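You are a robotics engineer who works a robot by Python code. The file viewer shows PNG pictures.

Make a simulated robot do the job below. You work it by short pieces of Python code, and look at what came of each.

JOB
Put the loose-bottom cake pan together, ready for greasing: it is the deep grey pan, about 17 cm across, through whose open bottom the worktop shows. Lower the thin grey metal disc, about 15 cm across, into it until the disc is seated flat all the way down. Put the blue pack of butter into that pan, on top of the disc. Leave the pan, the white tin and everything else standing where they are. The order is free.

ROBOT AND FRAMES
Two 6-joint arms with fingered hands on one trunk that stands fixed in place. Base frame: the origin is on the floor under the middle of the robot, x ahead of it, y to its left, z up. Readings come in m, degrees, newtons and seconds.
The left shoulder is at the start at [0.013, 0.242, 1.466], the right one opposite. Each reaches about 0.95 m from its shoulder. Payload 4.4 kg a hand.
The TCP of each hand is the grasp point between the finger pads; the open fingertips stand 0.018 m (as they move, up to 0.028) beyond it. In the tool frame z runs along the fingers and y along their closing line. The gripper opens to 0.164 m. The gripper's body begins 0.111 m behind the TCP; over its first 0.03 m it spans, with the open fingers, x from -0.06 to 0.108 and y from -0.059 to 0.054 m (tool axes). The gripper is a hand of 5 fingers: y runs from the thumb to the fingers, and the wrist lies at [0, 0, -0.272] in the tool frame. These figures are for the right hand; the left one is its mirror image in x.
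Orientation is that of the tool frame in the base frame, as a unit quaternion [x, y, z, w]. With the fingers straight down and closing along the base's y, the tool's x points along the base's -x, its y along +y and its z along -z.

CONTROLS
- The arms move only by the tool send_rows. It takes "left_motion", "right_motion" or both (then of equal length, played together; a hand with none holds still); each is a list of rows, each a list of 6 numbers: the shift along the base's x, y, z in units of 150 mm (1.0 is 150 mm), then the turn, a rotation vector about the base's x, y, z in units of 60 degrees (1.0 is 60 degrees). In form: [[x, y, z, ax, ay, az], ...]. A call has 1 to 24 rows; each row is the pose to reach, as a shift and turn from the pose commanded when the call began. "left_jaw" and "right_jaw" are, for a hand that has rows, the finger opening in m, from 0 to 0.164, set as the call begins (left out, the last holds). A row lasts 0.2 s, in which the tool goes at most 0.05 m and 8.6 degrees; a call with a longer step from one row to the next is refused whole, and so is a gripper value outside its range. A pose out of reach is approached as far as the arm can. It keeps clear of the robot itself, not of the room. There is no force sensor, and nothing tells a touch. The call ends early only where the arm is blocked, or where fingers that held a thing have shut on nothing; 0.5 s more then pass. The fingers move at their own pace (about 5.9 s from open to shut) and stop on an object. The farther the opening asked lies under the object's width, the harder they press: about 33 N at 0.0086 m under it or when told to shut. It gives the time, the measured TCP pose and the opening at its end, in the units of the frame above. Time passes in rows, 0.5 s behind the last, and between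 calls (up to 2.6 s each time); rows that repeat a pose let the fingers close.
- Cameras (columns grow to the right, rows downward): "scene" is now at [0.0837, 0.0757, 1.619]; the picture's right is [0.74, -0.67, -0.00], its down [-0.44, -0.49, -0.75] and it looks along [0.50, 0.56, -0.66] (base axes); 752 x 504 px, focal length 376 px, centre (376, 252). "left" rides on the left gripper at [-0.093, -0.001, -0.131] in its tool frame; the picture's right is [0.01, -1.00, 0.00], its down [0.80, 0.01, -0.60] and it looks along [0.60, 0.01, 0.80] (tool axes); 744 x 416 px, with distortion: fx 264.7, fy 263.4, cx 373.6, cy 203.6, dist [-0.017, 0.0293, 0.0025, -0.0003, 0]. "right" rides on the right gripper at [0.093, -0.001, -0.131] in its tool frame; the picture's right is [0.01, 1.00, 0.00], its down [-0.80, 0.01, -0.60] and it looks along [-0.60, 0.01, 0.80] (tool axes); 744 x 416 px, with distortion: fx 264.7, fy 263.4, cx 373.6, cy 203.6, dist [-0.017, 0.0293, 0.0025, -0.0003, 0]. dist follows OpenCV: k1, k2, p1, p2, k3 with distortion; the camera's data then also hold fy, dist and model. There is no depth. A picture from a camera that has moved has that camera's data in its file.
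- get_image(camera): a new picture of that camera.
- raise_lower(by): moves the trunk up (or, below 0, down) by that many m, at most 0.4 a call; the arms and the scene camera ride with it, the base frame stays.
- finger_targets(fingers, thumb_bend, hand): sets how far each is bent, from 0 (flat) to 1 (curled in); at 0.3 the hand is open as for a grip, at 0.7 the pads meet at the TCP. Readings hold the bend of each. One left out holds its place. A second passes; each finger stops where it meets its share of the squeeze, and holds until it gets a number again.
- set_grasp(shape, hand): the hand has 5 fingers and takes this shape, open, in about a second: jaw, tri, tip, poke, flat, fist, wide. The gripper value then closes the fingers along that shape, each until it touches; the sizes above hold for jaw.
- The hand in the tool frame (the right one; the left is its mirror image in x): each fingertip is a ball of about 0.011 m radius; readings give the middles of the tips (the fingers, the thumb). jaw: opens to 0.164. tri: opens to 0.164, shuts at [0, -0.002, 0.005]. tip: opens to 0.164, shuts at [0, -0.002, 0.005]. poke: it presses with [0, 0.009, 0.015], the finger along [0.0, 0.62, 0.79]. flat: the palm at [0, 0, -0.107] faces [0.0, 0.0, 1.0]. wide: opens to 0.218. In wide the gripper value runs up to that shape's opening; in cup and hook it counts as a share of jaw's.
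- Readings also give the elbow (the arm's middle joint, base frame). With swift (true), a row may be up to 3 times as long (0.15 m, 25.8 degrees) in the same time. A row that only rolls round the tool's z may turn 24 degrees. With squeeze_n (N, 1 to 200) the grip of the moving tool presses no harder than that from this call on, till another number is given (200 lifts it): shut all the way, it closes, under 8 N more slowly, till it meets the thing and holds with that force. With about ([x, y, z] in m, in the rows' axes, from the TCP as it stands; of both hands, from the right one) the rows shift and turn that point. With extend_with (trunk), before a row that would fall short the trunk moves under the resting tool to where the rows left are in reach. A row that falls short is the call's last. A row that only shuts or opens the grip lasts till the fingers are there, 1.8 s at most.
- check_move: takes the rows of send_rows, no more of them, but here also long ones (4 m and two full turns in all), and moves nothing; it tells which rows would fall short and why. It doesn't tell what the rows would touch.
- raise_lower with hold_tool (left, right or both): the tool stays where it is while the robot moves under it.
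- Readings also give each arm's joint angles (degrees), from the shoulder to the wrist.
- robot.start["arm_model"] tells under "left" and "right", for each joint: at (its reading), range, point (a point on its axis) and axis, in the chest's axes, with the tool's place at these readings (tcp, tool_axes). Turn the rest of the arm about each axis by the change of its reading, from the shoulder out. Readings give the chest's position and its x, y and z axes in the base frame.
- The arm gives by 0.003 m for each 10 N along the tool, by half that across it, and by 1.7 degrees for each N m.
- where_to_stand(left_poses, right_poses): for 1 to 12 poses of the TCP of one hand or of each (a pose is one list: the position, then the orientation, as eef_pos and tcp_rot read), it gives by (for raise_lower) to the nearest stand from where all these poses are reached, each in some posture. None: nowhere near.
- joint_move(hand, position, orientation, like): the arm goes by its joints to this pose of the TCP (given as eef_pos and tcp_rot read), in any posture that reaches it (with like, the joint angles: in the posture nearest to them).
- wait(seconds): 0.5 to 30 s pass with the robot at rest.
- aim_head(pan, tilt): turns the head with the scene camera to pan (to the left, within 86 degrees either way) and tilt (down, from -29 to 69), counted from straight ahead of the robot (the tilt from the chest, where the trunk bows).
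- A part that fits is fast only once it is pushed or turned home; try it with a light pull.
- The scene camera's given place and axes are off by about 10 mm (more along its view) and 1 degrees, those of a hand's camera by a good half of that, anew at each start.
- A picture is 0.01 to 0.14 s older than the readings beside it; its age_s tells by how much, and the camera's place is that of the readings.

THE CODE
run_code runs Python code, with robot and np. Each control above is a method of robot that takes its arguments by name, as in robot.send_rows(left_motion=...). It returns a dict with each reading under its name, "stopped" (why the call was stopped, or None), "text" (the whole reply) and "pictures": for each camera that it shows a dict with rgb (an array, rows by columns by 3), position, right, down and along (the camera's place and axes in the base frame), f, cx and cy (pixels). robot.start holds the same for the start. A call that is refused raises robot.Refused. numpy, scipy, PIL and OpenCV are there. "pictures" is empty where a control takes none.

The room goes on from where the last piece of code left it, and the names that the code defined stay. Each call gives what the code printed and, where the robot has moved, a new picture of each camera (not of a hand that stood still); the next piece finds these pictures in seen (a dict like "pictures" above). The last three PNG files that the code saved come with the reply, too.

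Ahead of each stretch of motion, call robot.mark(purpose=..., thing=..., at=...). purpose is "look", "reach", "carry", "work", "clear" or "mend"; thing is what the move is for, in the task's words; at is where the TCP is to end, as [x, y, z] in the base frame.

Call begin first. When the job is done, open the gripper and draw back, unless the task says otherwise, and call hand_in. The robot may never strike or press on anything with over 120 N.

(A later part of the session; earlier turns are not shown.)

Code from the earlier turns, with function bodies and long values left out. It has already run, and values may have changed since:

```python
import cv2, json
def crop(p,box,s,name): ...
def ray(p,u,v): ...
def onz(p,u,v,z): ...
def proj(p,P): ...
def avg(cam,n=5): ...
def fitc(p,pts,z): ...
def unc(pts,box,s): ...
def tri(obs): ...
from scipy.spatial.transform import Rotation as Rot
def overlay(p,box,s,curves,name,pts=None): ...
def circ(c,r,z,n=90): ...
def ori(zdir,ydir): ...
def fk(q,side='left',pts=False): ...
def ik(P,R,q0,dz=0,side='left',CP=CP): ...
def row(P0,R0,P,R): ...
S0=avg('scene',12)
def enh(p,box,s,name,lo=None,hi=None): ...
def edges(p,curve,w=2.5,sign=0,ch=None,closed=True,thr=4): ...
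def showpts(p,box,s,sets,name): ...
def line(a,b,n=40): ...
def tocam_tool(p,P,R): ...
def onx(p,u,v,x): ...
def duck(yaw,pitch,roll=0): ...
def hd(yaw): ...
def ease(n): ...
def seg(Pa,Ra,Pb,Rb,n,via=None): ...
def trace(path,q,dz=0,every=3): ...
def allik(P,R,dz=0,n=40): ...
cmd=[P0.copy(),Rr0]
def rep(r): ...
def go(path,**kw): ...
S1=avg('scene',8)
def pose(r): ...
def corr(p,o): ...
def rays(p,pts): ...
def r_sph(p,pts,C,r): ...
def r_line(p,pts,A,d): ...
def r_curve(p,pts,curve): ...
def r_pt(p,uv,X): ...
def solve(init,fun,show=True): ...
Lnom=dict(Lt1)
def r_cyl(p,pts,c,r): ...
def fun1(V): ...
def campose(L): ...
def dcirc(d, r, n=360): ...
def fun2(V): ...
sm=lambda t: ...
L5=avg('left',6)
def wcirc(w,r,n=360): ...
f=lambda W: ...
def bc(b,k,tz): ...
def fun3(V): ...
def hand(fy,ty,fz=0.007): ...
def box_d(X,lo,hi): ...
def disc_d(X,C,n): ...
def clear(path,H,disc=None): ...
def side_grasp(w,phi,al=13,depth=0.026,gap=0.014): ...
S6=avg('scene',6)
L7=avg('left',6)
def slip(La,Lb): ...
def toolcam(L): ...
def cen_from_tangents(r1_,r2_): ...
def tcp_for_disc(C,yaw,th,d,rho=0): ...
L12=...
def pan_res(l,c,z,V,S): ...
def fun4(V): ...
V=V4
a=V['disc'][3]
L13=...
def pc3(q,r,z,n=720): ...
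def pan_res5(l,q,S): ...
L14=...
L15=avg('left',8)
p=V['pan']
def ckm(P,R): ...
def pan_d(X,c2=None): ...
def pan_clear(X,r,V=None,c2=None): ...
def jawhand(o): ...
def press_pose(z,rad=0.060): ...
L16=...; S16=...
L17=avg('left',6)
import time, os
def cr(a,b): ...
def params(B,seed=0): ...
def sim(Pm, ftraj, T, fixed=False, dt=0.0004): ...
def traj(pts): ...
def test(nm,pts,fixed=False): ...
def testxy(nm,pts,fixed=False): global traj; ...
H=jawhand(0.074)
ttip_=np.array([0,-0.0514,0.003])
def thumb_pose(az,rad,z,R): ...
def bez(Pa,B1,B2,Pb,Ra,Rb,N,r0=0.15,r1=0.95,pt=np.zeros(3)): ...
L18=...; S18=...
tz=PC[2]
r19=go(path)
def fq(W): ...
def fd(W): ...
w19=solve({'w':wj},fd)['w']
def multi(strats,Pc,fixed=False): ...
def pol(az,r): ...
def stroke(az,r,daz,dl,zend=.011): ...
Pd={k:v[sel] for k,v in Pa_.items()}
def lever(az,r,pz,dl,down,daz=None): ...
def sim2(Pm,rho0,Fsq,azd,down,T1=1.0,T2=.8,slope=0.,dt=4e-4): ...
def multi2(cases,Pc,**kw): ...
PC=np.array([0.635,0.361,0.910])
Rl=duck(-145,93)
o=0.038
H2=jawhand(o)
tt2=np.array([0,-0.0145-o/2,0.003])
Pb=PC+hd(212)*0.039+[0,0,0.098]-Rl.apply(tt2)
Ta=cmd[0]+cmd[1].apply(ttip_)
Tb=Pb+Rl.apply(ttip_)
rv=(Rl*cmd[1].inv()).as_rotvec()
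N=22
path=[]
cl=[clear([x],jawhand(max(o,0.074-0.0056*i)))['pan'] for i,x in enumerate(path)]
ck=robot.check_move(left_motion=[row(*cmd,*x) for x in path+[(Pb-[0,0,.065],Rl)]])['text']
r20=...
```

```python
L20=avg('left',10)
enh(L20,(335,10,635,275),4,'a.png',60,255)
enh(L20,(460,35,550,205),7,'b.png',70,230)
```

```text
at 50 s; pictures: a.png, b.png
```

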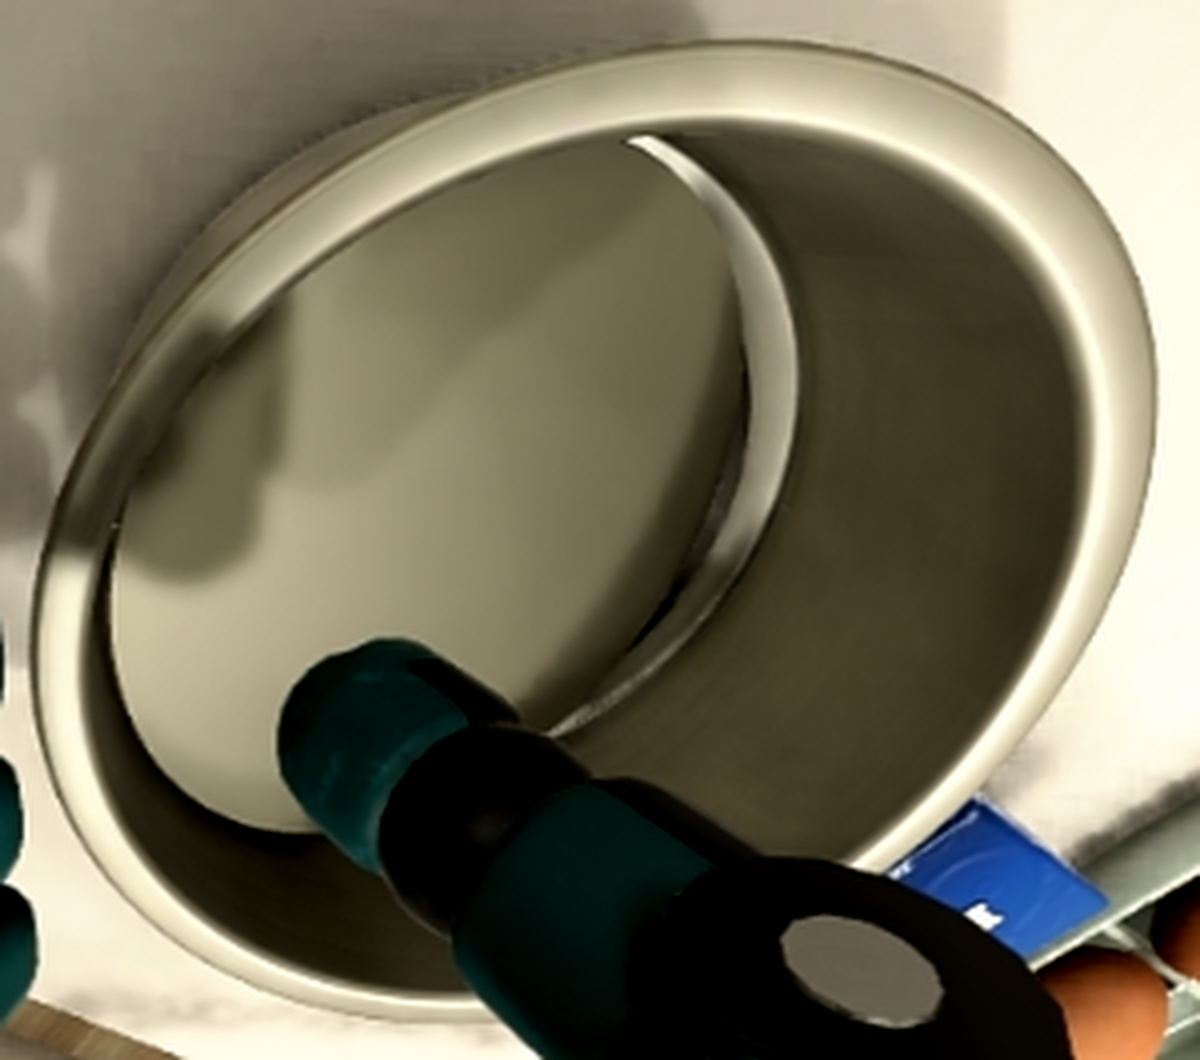

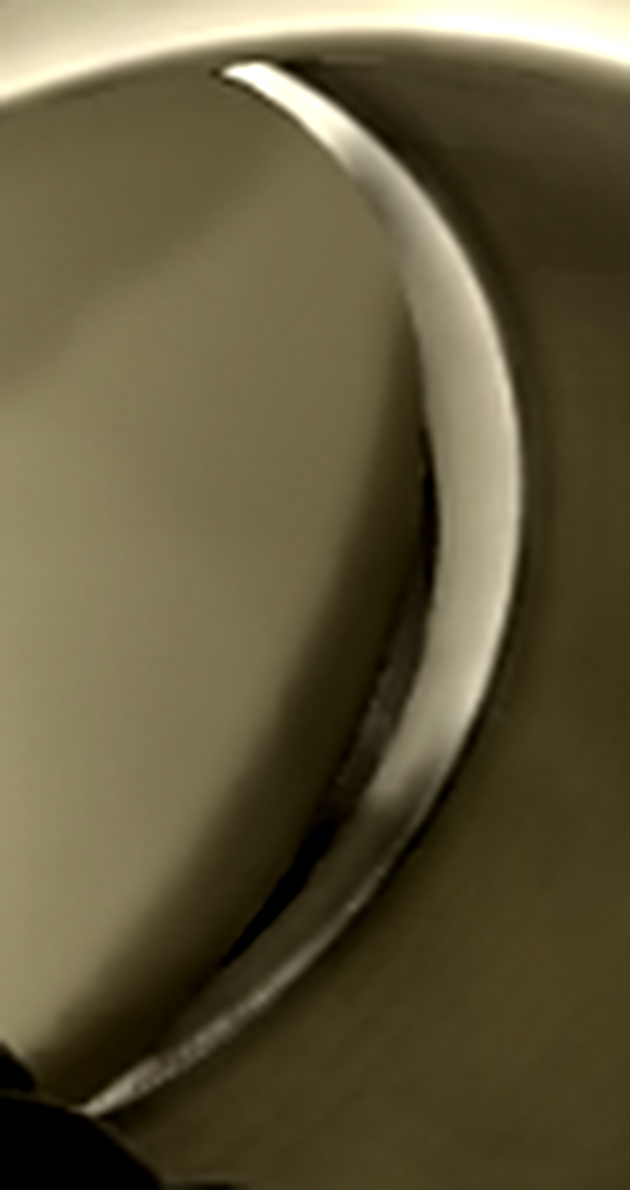

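```python
l20=corr(L20,V['l']);Z=(335,10)
rim20=unc([(82,660),(100,570),(140,470),(210,370),(300,278),(420,198),(560,146),(700,125),(820,130),(930,168),(1010,240),(1062,340),(1080,450),(1072,570),(1030,690),(950,785),(860,855),(90,750),(130,850),(210,928),(310,977),(430,995)],Z,4)
rimo20=unc([(30,660),(50,530),(115,380),(220,255),(350,155),(500,83),(650,45),(780,38),(900,60),(1010,115),(1100,215),(1150,340),(1155,460),(1125,590),(1050,715),(980,790),(45,780),(110,895),(220,975),(340,1015),(450,1024)],Z,4)
out20=unc([(150,305),(210,222),(290,155),(380,112)],Z,4)
Zb=(460,35)
wall20=unc([(290,75),(380,148),(460,245),(508,360),(523,480),(508,620),(460,760),(385,880),(280,995),(160,1080)],Zb,7)
led20=unc([(436,460),(440,540),(430,630),(400,720),(360,805),(310,878),(250,945)],Zb,7)
dk20=unc([(235,85),(310,133),(370,210),(408,300),(424,400),(424,490),(410,590),(380,680),(335,785),(285,870),(230,950),(110,1090)],Zb,7)+unc([(112,560),(110,620),(124,700),(160,770),(215,815),(290,833)],Z,4)
def fq(W):
    q=W['q'];r=W['r'];X=wcirc(W['w'],a,720);Xp=Rot.from_rotvec([q[3],q[4],0]).inv().apply(X-q[:3])
    return {'rim':r_curve(l20,rim20,pc3(q,r[0],r[3]-.001)),'rimo':r_curve(l20,rimo20,pc3(q,r[1],r[3])),'out':r_curve(l20,out20,pc3(q,.0765,0)),'wall':r_curve(l20,wall20,pc3(q,p[4],.0015))/.5,'led':r_curve(l20,led20,pc3(q,r[2],.0015))/.5,
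      'pr':(r-[.0777,.0859,.0658,.0736])/[.0007,.0007,.001,.001],'tilt':q[3:]/.006,'dk':r_curve(l20,dk20,X)/.5,'z':[(Xp[:,2].min()-.0015)/.001]}
W=solve({'q':[*PC,0,0],'r':[.0777,.086,.066,.0736],'w':w19},fq);Q20=W['q'];w20=W['w'];n20=Rot.from_rotvec([*w20[3:],0]).apply([0,0,1])
X=Rot.from_rotvec([Q20[3],Q20[4],0]).inv().apply(wcirc(w20,a)-Q20[:3])
print(np.degrees(np.arccos(n20[2])),np.degrees(np.arctan2(n20[1],n20[0])));print(np.c_[np.degrees(np.arctan2(X[:,1],X[:,0])),np.hypot(*X[:,:2].T)*1000,X[:,2]*1000][::15].round(1))
showpts(L20,(335,10,635,275),4,[proj(l20,wcirc(w20,a,60)),proj(l20,pc3(Q20,W['r'][2],.0015,60)),proj(l20,pc3(Q20,W['r'][1],W['r'][3],60))],'a.png')
```

```text
q [ 0.6327  0.3577  0.911   0.0043 -0.0164] +- [0.0005 0.0002 0.0009 0.0034 0.0056]
r [0.0777 0.0859 0.0651 0.0747] +- [0.0003 0.0004 0.0003 0.0008]
w [ 0.6276  0.355   0.9359 -0.1751  0.3115] +- [0.0003 0.0002 0.0005 0.0072 0.0066]
{'rim': 1.6, 'rimo': 1.07, 'out': 0.59, 'wall': 0.54, 'led': 0.63, 'pr': 0.65, 'tilt': 2.0, 'dk': 0.56, 'z': 3.1}
20.473668339256633 29.347989504735345
[[  -4.2   64.2    1.7]
 [  12.8   62.7   -0.8]
 [  30.2   62.2   -1.6]
 [  47.6   62.9   -0.5]
 [  64.5   64.6    2.3]
 [  80.5   66.8    6.6]
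 [  95.7   69.2   12.2]
 [ 110.2   71.3   18.7]
 [ 124.2   72.9   25.5]
 [ 138.    73.8   32.4]
 [ 151.9   74.1   38.7]
 [ 166.    73.9   44.1]
 [-179.6   73.5   48.2]
 [-164.8   73.1   50.7]
 [-149.9   73.    51.4]
 [-135.1   73.2   50.4]
 [-120.4   73.6   47.6]
 [-106.    74.    43.2]
 [ -92.    74.1   37.6]
 [ -78.1   73.8   31.2]
 [ -64.3   72.7   24.3]
 [ -50.2   71.1   17.5]
 [ -35.7   68.8   11.1]
 [ -20.3   66.4    5.7]]
at 50 s; pictures: a.png
```

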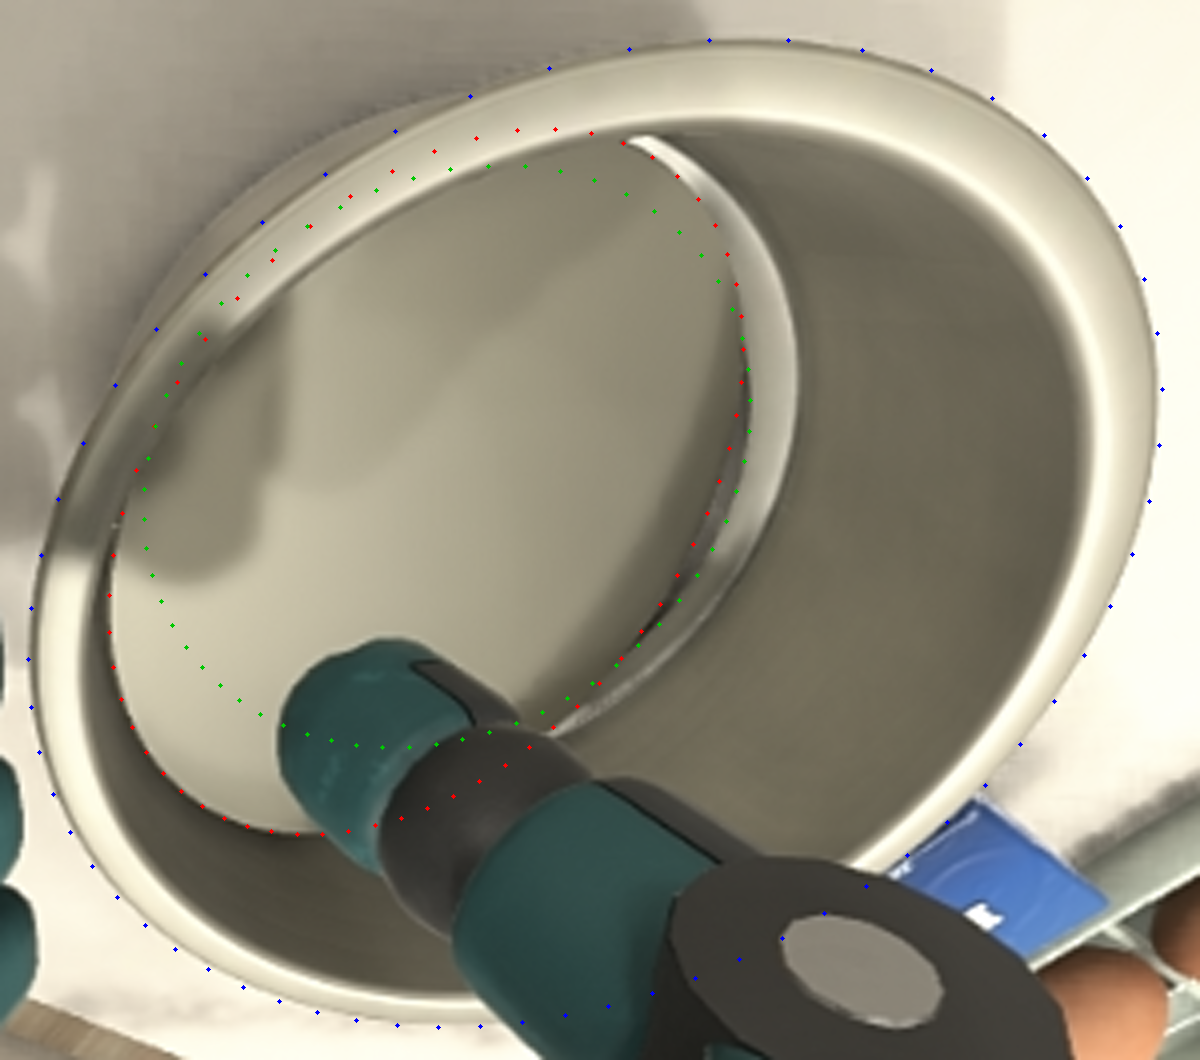

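```python
PC=np.array([0.6325,0.358,0.910]);cmd[0]=(campose(L20)[0]*2+pose(r20)[0])/3
def lev(rad,z): return (np.r_[(PC+hd(211)*rad)[:2],z]-Rl.apply(tt2),Rl)
path=seg(cmd[0],cmd[1],*lev(0.039,0.9690),6);print(clear(path,H2,(w20[:3],n20)))
robot.mark(purpose='work',thing='thin grey metal disc',at=lev(0.044,0.9645)[0].tolist())
r21=go(path)
L21=avg('left',3)
r22=go([lev(r_,z_) for r_,z_ in ((.040,.969),(.0415,.969),(.043,.9688),(.044,.968),(.044,.967),(.044,.966),(.044,.965),(.044,.964))],left_jaw=0.0,squeeze_n=22)
L22=avg('left',6);S22=avg('scene',4);print(campose(L21)[0],campose(L22)[0],cmd[0])
crop(L21,(310,20,744,380),2.6,'a.png');crop(L22,(310,20,744,380),2.6,'b.png')
```

```text
{'pan': 0.0036, 'table': 0.0405, 'oven': 0.0755, 'tin': 0.2321, 'disc': 0.0049}
stopped None t 51.8 pos [0.5696, 0.3204, 0.9708] w 0.0384 bend [0.61, 0.61] q [28.7, 17.3, 0.0, 78.1, 15.8, -103.2, -140.3]
 tips [[-0.0432, 0.0297, 0.0058], [-0.0139, 0.0297, 0.0058], [0.0137, 0.0301, 0.0062], [0.0429, 0.0299, 0.006], [-0.0004, -0.0329, 0.0024]]
 err mm [-1.9  1.8  0.6] deg [ 0.08 -0.03  0.23] chest [0.0108, 0.0011, 1.465]
stopped None t 53.9 pos [0.5679, 0.3177, 0.9734] w 0.0039 bend [0.69, 0.68] q [28.0, 16.7, 0.0, 79.7, 14.5, -103.4, -140.2]
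 tips [[-0.0432, 0.0127, 0.0069], [-0.0137, 0.0136, 0.0079], [0.0137, 0.013, 0.0067], [0.0435, 0.0126, 0.0066], [-0.0001, -0.0213, 0.0052]]
 err mm [0.6 1.6 8.2] deg [ 0.84 -0.81  0.08] chest [0.0092, 0.0002, 1.4653]
[0.5693463  0.32007862 0.97012967] [0.56733531 0.31729379 0.97259405] [0.56725204 0.31605979 0.96524263]
at 54 s; pictures: scene, left, a.png, b.png
```

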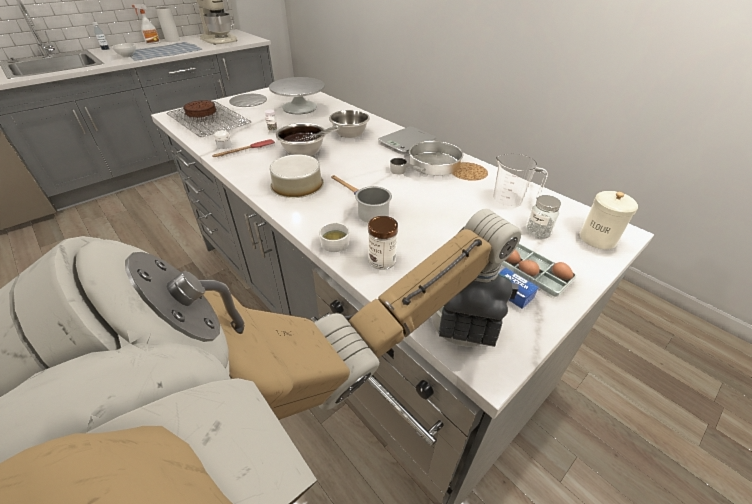

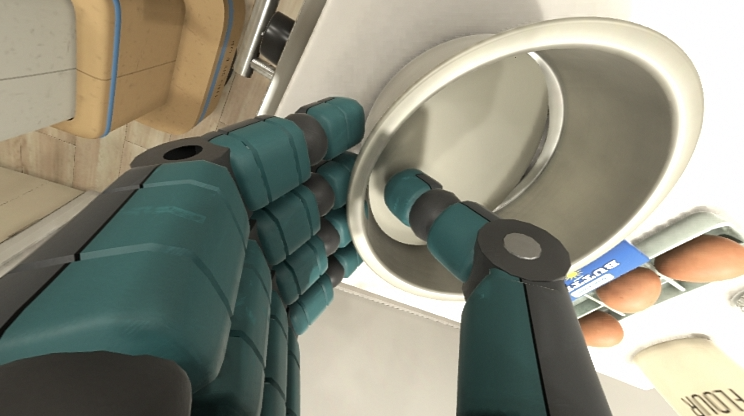

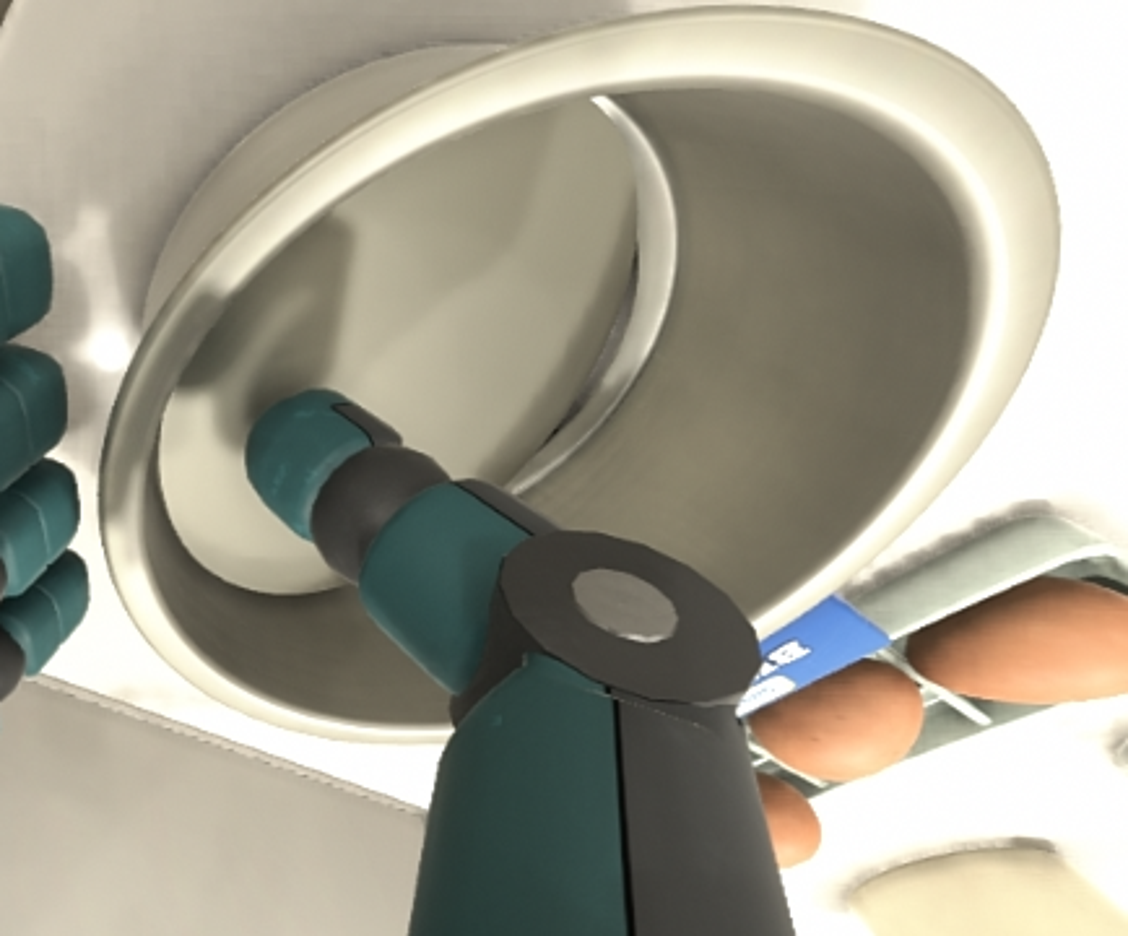

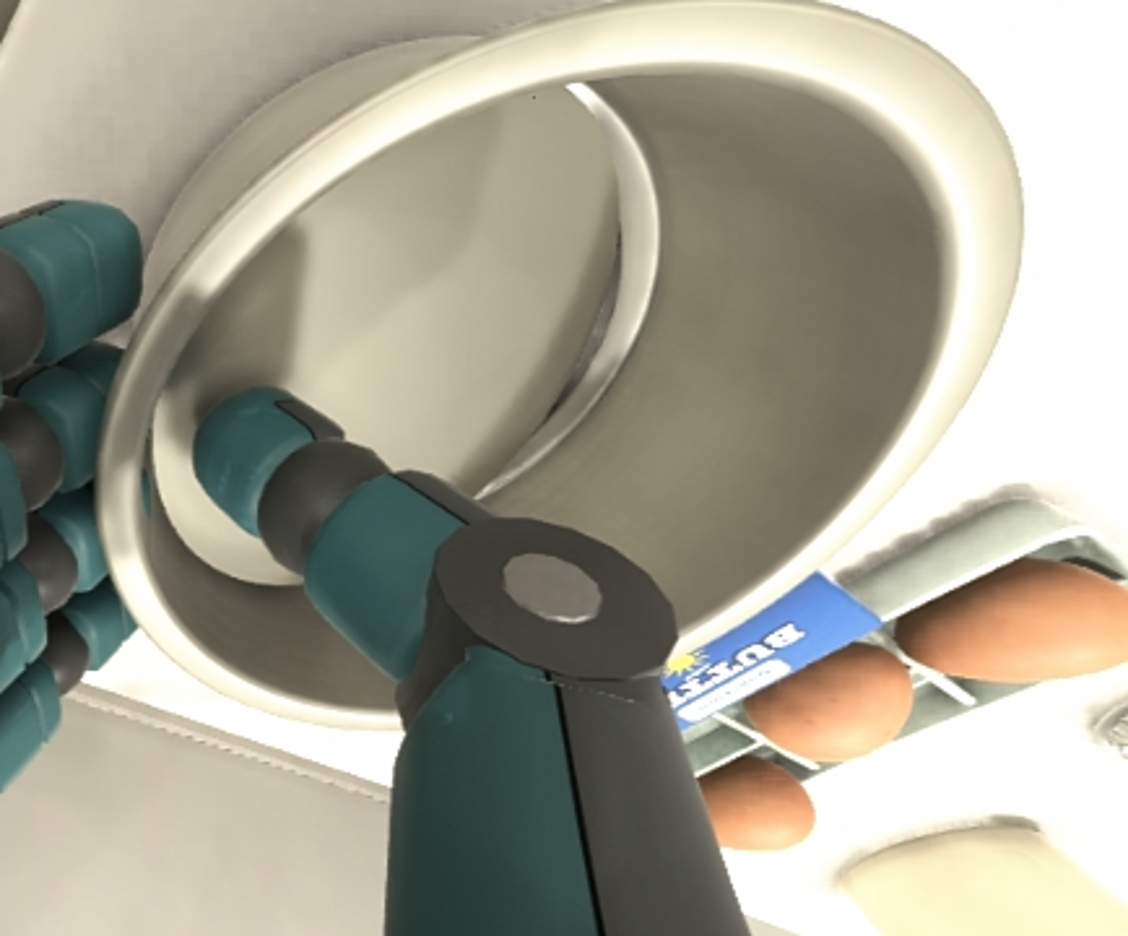

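```python
r23=go([lev(r_,z_) for r_,z_ in ((.0443,.965),(.0446,.966),(.045,.967),(.045,.968),(.045,.9685))],left_jaw=0.0,squeeze_n=33)
L23=avg('left',6);print(campose(L23)[0],cmd[0])
crop(L23,(310,20,744,380),2.6,'b.png')
```

```text
stopped None t 55.3 pos [0.5658, 0.3171, 0.9748] w 0.0028 bend [0.7, 0.75] q [27.9, 16.6, 0.0, 80.3, 14.6, -104.0, -140.1]
 tips [[-0.0426, 0.0118, 0.0064], [-0.0133, 0.0122, 0.0069], [0.0139, 0.0121, 0.0052], [0.0433, 0.0119, 0.0054], [-0.0004, -0.009, -0.0002]]
 err mm [-0.6  1.6  5.1] deg [ 0.69 -0.61  0.08] chest [0.01, -0.0001, 1.4635]
[0.56612659 0.31577715 0.97460799] [0.56639487 0.31554475 0.96974263]
at 55 s; pictures: scene, b.png
```

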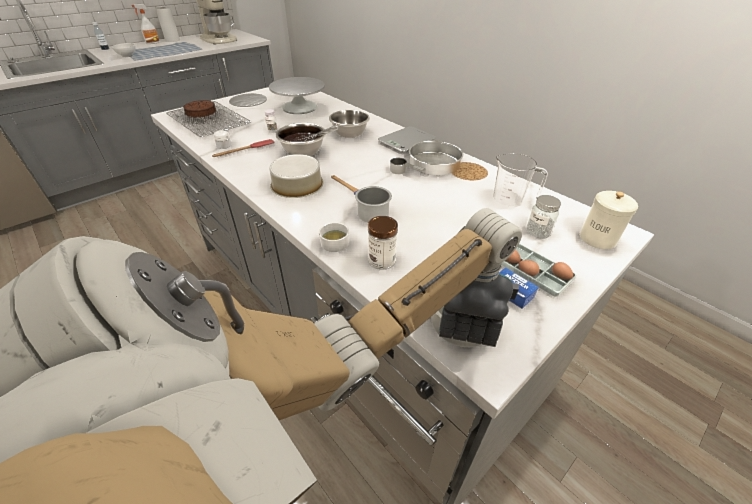

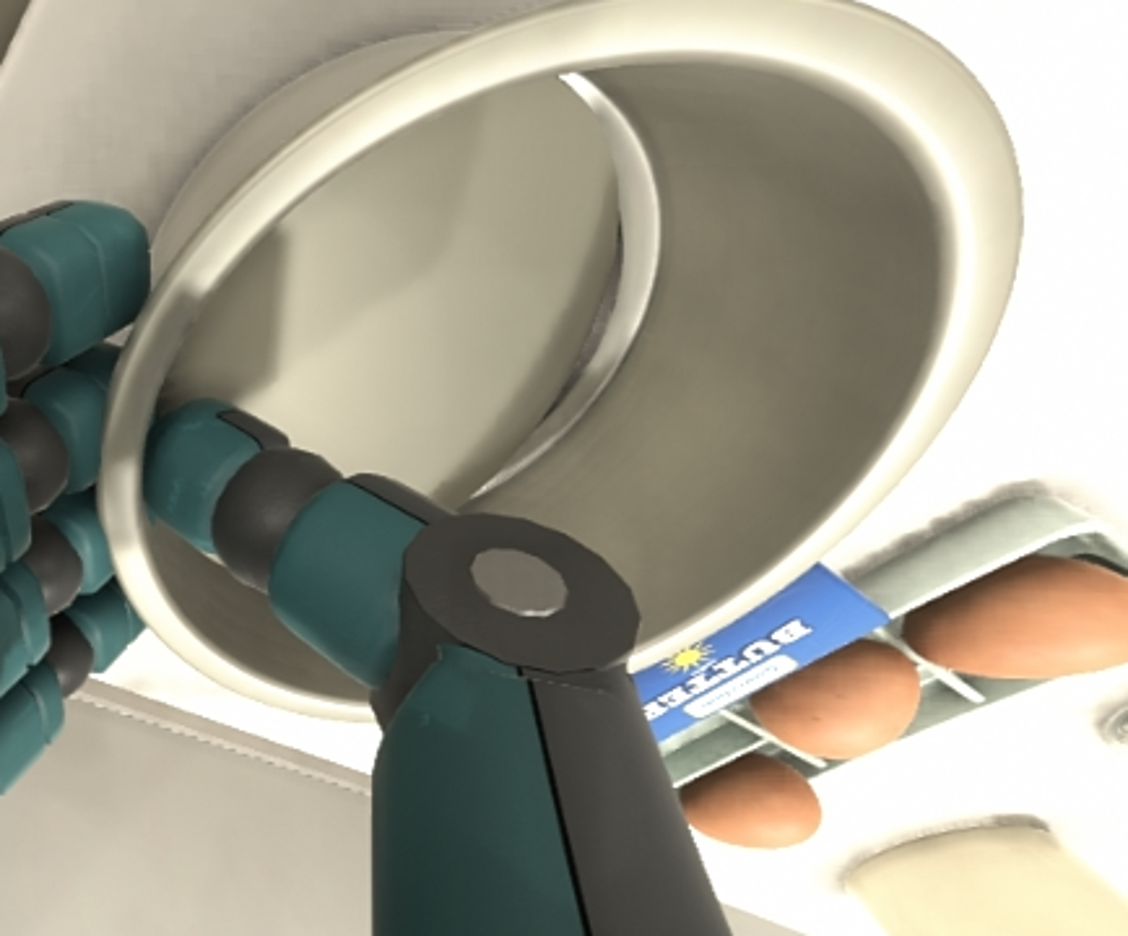

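```python
def params2(B,seed):
    g=np.random.default_rng(seed)
    Pm=dict(h=g.choice([.002,.003,.004,.005],B),t=g.choice([.0015,.002,.003],B),mu=g.choice([.15,.2,.25,.3,.4,.5,.6,.8,1.],B),N=g.choice([16,20,24,32],B),ph=g.uniform(0,1,B),R=g.uniform(.0736,.0745,B),muf=g.choice([.7,1.,1.3],B))
    Pm['muf']=np.maximum(Pm['muf'],Pm['mu']);Pm['mut']=np.maximum(Pm['mu'],g.choice([.4,.6,1.],B))
    th=.355;A=.0726;k=np.sqrt(Pm['R']**2-A*A);cp=1-np.maximum(Pm['h']-Pm['t']*.9,0)/(A*np.sin(th))
    Pm['rl']=np.hypot(A*cp*np.cos(th)-k*np.sin(th),A*np.sqrt(1-cp**2))+Pm['t']*.35
    return Pm
Pm=params2(320,5);t0=time.time()
oa=sim(Pm,traj([(0,0,.058,.07),(.2,0,.058,.06),(.6,0,.058,.043),(.7,0,.058,.043),(.8,0,.058,.07),(.9,83,.059,.07),(1.0,83,.059,.042),(1.6,83,.059,.014)]),1.7)
ok1=(~oa['done'])&(np.abs(oa['az'])<22)&(oa['th']>18)
Pe={k:v[ok1] for k,v in Pm.items()};n_=ok1.sum()
ob=sim2(Pe,np.full(n_,.045),np.full(n_,33.),np.zeros(n_),np.zeros(n_),T1=1.0,T2=.01)
ok2=ob['th']>18.3;Pf={k:v[ok2] for k,v in Pe.items()}
print(time.time()-t0,ok1.sum(),ok2.sum())
for k_ in ('h','t','mu','N','muf'): print(k_,{float(u):(int((Pm[k_]==u).sum()),int((Pe[k_]==u).sum()),int((Pf[k_]==u).sum())) for u in np.unique(Pm[k_])})
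```

```text
52.66864252090454 161 15
h {0.002: (81, 33, 0), 0.003: (84, 32, 1), 0.004: (77, 53, 9), 0.005: (78, 43, 5)}
t {0.0015: (114, 58, 5), 0.002: (107, 58, 8), 0.003: (99, 45, 2)}
mu {0.15: (35, 0, 0), 0.2: (36, 1, 1), 0.25: (38, 9, 6), 0.3: (32, 14, 2), 0.4: (41, 21, 2), 0.5: (42, 32, 2), 0.6: (25, 23, 1), 0.8: (34, 30, 0), 1.0: (37, 31, 1)}
N {16.0: (80, 32, 6), 20.0: (85, 48, 9), 24.0: (70, 36, 0), 32.0: (85, 45, 0)}
muf {0.7: (68, 29, 8), 0.8: (8, 8, 0), 1.0: (139, 64, 6), 1.3: (105, 60, 1)}
at 55 s; pictures: none, as the robot has not moved
```

```python
def posterior(seed,B=330):
    Pm=params2(B*3,seed);k=np.where((Pm['N']<=20)&(Pm['h']>=.003)&(Pm['mu']>=.2))[0][:B];Pm={q:v[k] for q,v in Pm.items()};n_=len(k)
    ob=sim2(Pm,np.full(n_,.045),np.full(n_,33.),np.zeros(n_),np.zeros(n_),T1=.85,T2=.01);Pe={q:v[ob['th']>18.3] for q,v in Pm.items()}
    oa=sim(Pe,traj([(0,0,.058,.07),(.2,0,.058,.06),(.6,0,.058,.043),(.7,0,.058,.043),(.8,0,.058,.07),(.9,83,.059,.07),(1.0,83,.059,.042),(1.6,83,.059,.014)]),1.7)
    ok=(~oa['done'])&(np.abs(oa['az'])<22)&(oa['th']>18);return {q:v[ok] for q,v in Pe.items()}
t0=time.time();Pg_=posterior(11);Pf={k:np.r_[Pf[k],Pg_[k]] for k in Pf};print(len(Pf['h']),np.unique(Pf['mu'],return_counts=True),time.time()-t0)
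Pf={k:v[:45] for k,v in Pf.items()};St={}
for az in (92,102,115):
    St[(az,None)]=stroke(az,.060,0,0,.013)
    for daz in (100,135): St[(az,daz)]=stroke(az,.057,daz,.012,.013)
multi(St,Pf);print(time.time()-t0)
```

```text
25 (array([0.2 , 0.25, 0.3 , 0.4 , 0.5 , 0.6 , 0.8 , 1.  ]), array([1, 8, 8, 2, 3, 1, 1, 1])) 28.27894377708435
(92, None) ok 0.00 F 41/48 pan 0.000 az 80.0 {0.2: 0.0, 0.25: 0.0, 0.3: 0.0, 0.4: 0.0, 0.5: 0.0, 0.6: 0.0, 0.8: 0.0, 1.0: 0.0}
(92, 100) ok 0.12 F 21/52 pan 0.001 az 78.0 {0.2: 0.0, 0.25: 0.1, 0.3: 0.1, 0.4: 0.0, 0.5: 0.3, 0.6: 0.0, 0.8: 0.0, 1.0: 0.0}
(92, 135) ok 0.08 F 27/51 pan 0.001 az 81.0 {0.2: 0.0, 0.25: 0.0, 0.3: 0.1, 0.4: 0.0, 0.5: 0.3, 0.6: 0.0, 0.8: 0.0, 1.0: 0.0}
(102, None) ok 0.00 F 33/39 pan 0.000 az 75.0 {0.2: 0.0, 0.25: 0.0, 0.3: 0.0, 0.4: 0.0, 0.5: 0.0, 0.6: 0.0, 0.8: 0.0, 1.0: 0.0}
(102, 100) ok 0.08 F 15/46 pan 0.001 az 60.0 {0.2: 0.0, 0.25: 0.0, 0.3: 0.1, 0.4: 0.0, 0.5: 0.3, 0.6: 0.0, 0.8: 0.0, 1.0: 0.0}
(102, 135) ok 0.04 F 18/45 pan 0.001 az 64.0 {0.2: 0.0, 0.25: 0.0, 0.3: 0.1, 0.4: 0.0, 0.5: 0.0, 0.6: 0.0, 0.8: 0.0, 1.0: 0.0}
(115, None) ok 0.00 F 23/30 pan 0.000 az 46.0 {0.2: 0.0, 0.25: 0.0, 0.3: 0.0, 0.4: 0.0, 0.5: 0.0, 0.6: 0.0, 0.8: 0.0, 1.0: 0.0}
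(115, 100) ok 0.12 F 13/37 pan 0.001 az 52.0 {0.2: 0.0, 0.25: 0.1, 0.3: 0.1, 0.4: 0.0, 0.5: 0.3, 0.6: 0.0, 0.8: 0.0, 1.0: 0.0}
(115, 135) ok 0.04 F 15/35 pan 0.001 az 41.0 {0.2: 0.0, 0.25: 0.0, 0.3: 0.0, 0.4: 0.0, 0.5: 0.3, 0.6: 0.0, 0.8: 0.0, 1.0: 0.0}
50.141987562179565
at 55 s; pictures: none, as the robot has not moved
```

```python
L23=avg('left',8);lt=corr(Lnom,V['l'])
def pan_auto(L,q0,w=(8,4,2.5),zprior=None,show=False):
    l=corr(L,V['l']);q=np.array(q0,float);g=np.asarray(L['rgb'],float)
    hm=((g[...,1]-g[...,0]>12)|(g.mean(2)<80)).astype(np.uint8);hm=cv2.dilate(cv2.morphologyEx(hm,cv2.MORPH_OPEN,np.ones((5,5))),np.ones((13,13)))
    for ww in w:
        Es=[edges(l,pc3(q,.0859,.0736,120),ww,0,thr=5),edges(l,pc3(q,.0777,.0726,120),ww,1,thr=5)]
        Es=[E[hm[E[:,1].astype(int),E[:,0].astype(int)]==0] for E in Es]
        q=solve({'q':q},lambda W:{'o':r_curve(l,Es[0],pc3(W['q'],.0859,.0736)),'i':r_curve(l,Es[1],pc3(W['q'],.0777,.0726))},show=(show and ww==w[-1]))['q']
    return q,Es
q20,_=pan_auto(L20,Q20,show=True);q21,_=pan_auto(L21,Q20,show=True);q22,_=pan_auto(L22,q21,show=True);q23,Es=pan_auto(L23,q22,show=True)
showpts(L23,(310,0,744,330),2.7,Es+[proj(corr(L23,V['l']),pc3(q23,.0745,.003,50))],'a.png')
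def RQ(q): return Rot.from_rotvec([q[3],q[4],0])
dc_p=RQ(q21).inv().apply(w20[:3]-q21[:3]);dn_p=RQ(q21).inv().apply(n20)
for q,L,r in ((q21,L21,r21),(q22,L22,r22),(q23,L23,r23)):
    P,R=campose(L);T=RQ(q).inv().apply(P+R.apply(r['left_fingertips'])-q[:3]);print('rad',np.hypot(*T[:,:2].T).round(4),'z',T[:,2].round(4),'thumb gap',((T[4]-dc_p)@dn_p-0.0145).round(4))
P23,R23=campose(L23);TIN=np.array([*V['tin'][:2],1.0395])
def carry_pose(C,tilt,yaw=0):
    # C: disc centre; far side raised by tilt
    Rw=Rot.from_rotvec([0,0,np.radians(yaw)])*Rot.from_rotvec(hd(-60)*np.radians(tilt))
    return np.array(C)+Rw.apply(P23-w20[:3]),Rw*R23
for nm,C,tl,yw_ in (('up',w20[:3]+[0,0,.1],15,5),('mid',[.63,.48,1.11],21,15),('over',TIN+[0,0,.075],21,20),('on',TIN,21,20),('lev',TIN,6,20),('out',TIN+[0,0,.05],8,20)):
    print(nm,ik(*carry_pose(C,tl,yw_),r23['left_joint angles']),ik(*carry_pose(C,tl,0),r23['left_joint angles']))
```

```text
q [ 0.6335  0.3579  0.9116  0.0037 -0.0234] +- [0.0003 0.0002 0.0002 0.0035 0.004 ]
{'o': 1.0, 'i': 1.26}
q [ 0.633   0.3582  0.9116 -0.0017 -0.0265] +- [0.0002 0.0001 0.0001 0.0021 0.0021]
{'o': 1.0, 'i': 1.21}
q [ 0.6284  0.3568  0.9123  0.0072 -0.014 ] +- [0.0003 0.0001 0.0002 0.0027 0.0028]
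{'o': 1.6, 'i': 0.9}
q [ 0.6284  0.3554  0.9117 -0.0031 -0.0263] +- [0.0003 0.0001 0.0002 0.0031 0.0024]
{'o': 1.05, 'i': 1.3}
rad [0.1129 0.1039 0.1031 0.1094 0.0401] z [0.0542 0.0537 0.0528 0.0525 0.0588] thumb gap 0.0046
rad [0.0957 0.0864 0.085  0.0933 0.0502] z [0.0541 0.0529 0.0539 0.0538 0.0574] thumb gap -0.0003
rad [0.0951 0.0857 0.0851 0.0937 0.0635] z [0.0584 0.0572 0.0583 0.0575 0.065 ] thumb gap 0.0018
up (array([  24.9,   11.4,    0. ,   98.5,   -0.2, -108.4, -136.2]), np.float64(0.0)) (array([  23.5,   13.2,    0. ,  100.2,    3. , -107.7, -140.3]), np.float64(0.0))
mid (array([  27.3,   28. ,    0. ,   99.4,   10. , -109.7, -126.2]), np.float64(0.0)) (array([  21.8,   36.3,    0. ,  104. ,   23.3, -103.7, -135.7]), np.float64(0.0))
over (array([  27.5,   47.5,    0. ,   81.8,   27.2,  -95. , -127.5]), np.float64(0.0)) (array([  19.6,   57.1,    0. ,   84.6,   43.6,  -84.7, -145.1]), np.float64(0.0))
on (array([  24.4,   42.3,    0. ,   76.2,   22.3,  -86.5, -128.7]), np.float64(0.0)) (array([  17.2,   50.5,    0. ,   79.2,   37.7,  -77.6, -148. ]), np.float64(0.0))
lev (array([  37. ,   45.2,    0. ,   57.2,   32.8,  -93.8, -138.1]), np.float64(0.0)) (array([  32.6,   49.6,    0. ,   59.9,   40.5,  -91.4, -158.7]), np.float64(0.0))
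out (array([  36.9,   47.9,    0. ,   64.2,   34.2,  -98.7, -135.5]), np.float64(0.0)) (array([  32.1,   53.1,    0. ,   66.7,   43.4,  -95.2, -155.4]), np.float64(0.0))
at 55 s; pictures: a.png
```

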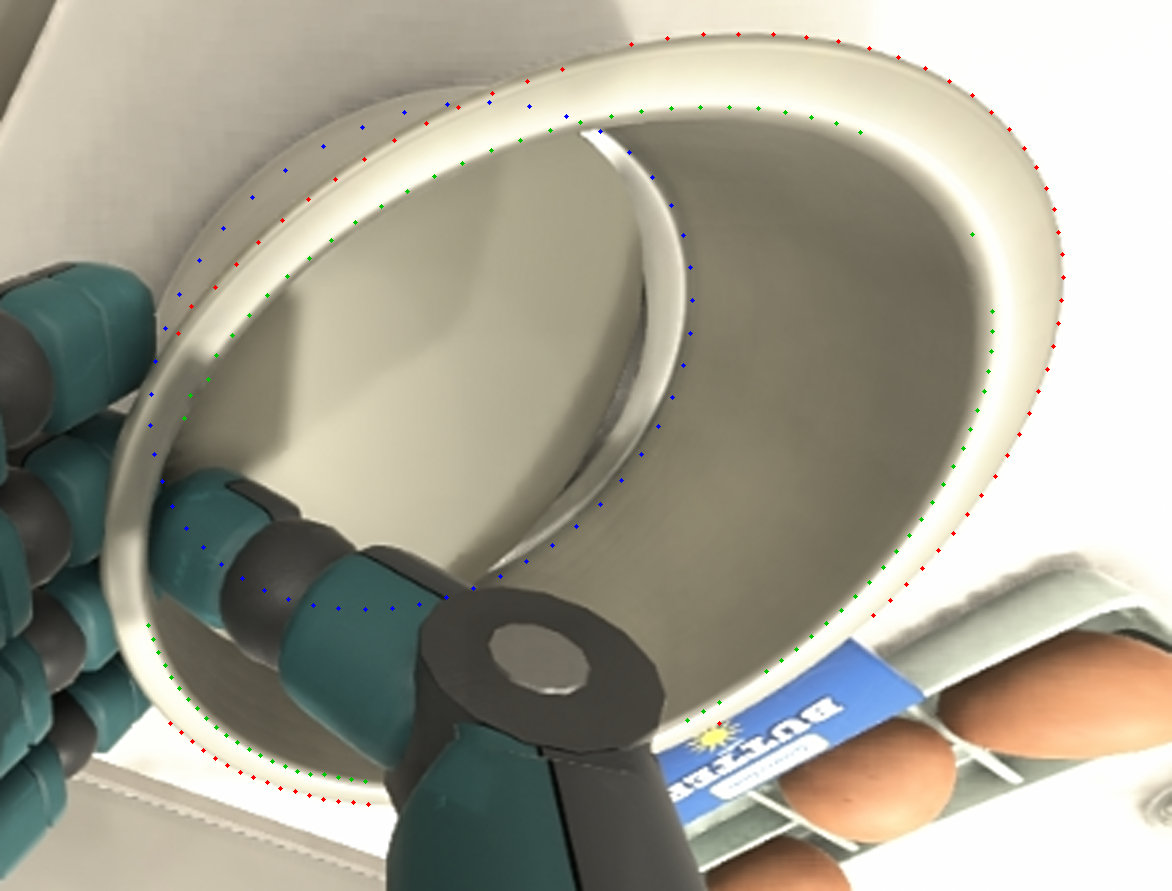

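```python
for nm,L,q0 in (('L5 flat',L5,(.631,.3585)),('L12 flat',L12,(.6283,.3603)),('L13 flat',L13,(.6347,.3647)),('L14 flat',L14,(.6347,.3647)),('L15',L15,(.6326,.3641)),('L16',L16,(.6341,.3631)),('L17',L17,(.635,.362)),('L18',L18,(.6337,.3618)),('L20',L20,(.6335,.358))):
    q,Es=pan_auto(L,[*q0,.910,0,0],w=(3.5,2.5,2));v=corr(L,V['l'])['position']-q[:3]
    print(nm,q.round(4),[len(E) for E in Es],'far side up deg',np.degrees(q[3:]@hd(-60)[:2]).round(2),'side',np.degrees(q[3:]@hd(30)[:2]).round(2),'cam az',np.degrees(np.arctan2(v[1],v[0])).round(0))
for nm,S_,q0 in (('S0',S0,(.6305,.360)),('S1',S1,(.6305,.360)),('S6',S6,(.6305,.360)),('S16',S16,(.634,.363)),('S18',S18,(.634,.362))):
    s=corr(S_,V['s']);q=np.array([*q0,.909,0,0])
    for ww in (1.6,1.2):
        E=edges(s,pc3(q,.0777,.0736,120),ww,1,thr=8)
        x=solve({'x':np.r_[q[:2],q[3:]]},lambda W:{'i':r_curve(s,E,pc3(np.r_[W['x'][:2],.909,W['x'][2:]],.0777,.0736))/.3},show=False)['x'];q=np.r_[x[:2],.909,x[2:]]
    print(nm,q.round(4),len(E),np.degrees(q[3:]@hd(-60)[:2]).round(2))
crop(L7,(440,0,620,140),6,'a.png');crop(L16,(270,20,400,200),6,'b.png')
```

```text
L5 flat [6.290e-01 3.602e-01 9.104e-01 9.300e-03 6.000e-04] [46, 66] far side up deg 0.24 side 0.48 cam az -164.0
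L12 flat [ 0.6281  0.3598  0.9103 -0.0061 -0.001 ] [53, 48] far side up deg -0.13 side -0.33 cam az -127.0
L13 flat [ 0.6347  0.3635  0.9111 -0.0094 -0.0054] [46, 42] far side up deg 0.0 side -0.62 cam az -125.0
L14 flat [ 0.6341  0.3626  0.9119 -0.0085 -0.0011] [50, 40] far side up deg -0.19 side -0.45 cam az -125.0
L15 [0.6331 0.3651 0.9088 0.0062 0.0035] [53, 43] far side up deg 0.0 side 0.41 cam az -130.0
L16 [ 0.6346  0.3637  0.9092  0.0146 -0.0036] [62, 40] far side up deg 0.6 side 0.62 cam az -158.0
L17 [ 0.6359  0.3621  0.9103 -0.0068 -0.0192] [62, 20] far side up deg 0.76 side -0.89 cam az -160.0
L18 [ 6.327e-01  3.619e-01  9.128e-01  4.000e-04 -1.000e-04] [63, 60] far side up deg 0.02 side 0.02 cam az -109.0
L20 [ 0.6337  0.3578  0.9114  0.0021 -0.0272] [92, 69] far side up deg 1.41 side -0.68 cam az 164.0
S0 [ 0.63    0.3592  0.909  -0.0038 -0.011 ] 118 0.43
S1 [ 0.6295  0.3592  0.909  -0.0028 -0.0066] 120 0.25
S6 [ 6.297e-01  3.583e-01  9.090e-01 -4.000e-04 -5.600e-03] 119 0.27
S16 [ 0.6351  0.3609  0.909  -0.0127 -0.0135] 93 0.31
S18 [0.6338 0.3617 0.909  0.0103 0.0055] 109 0.02
at 55 s; pictures: a.png, b.png
```

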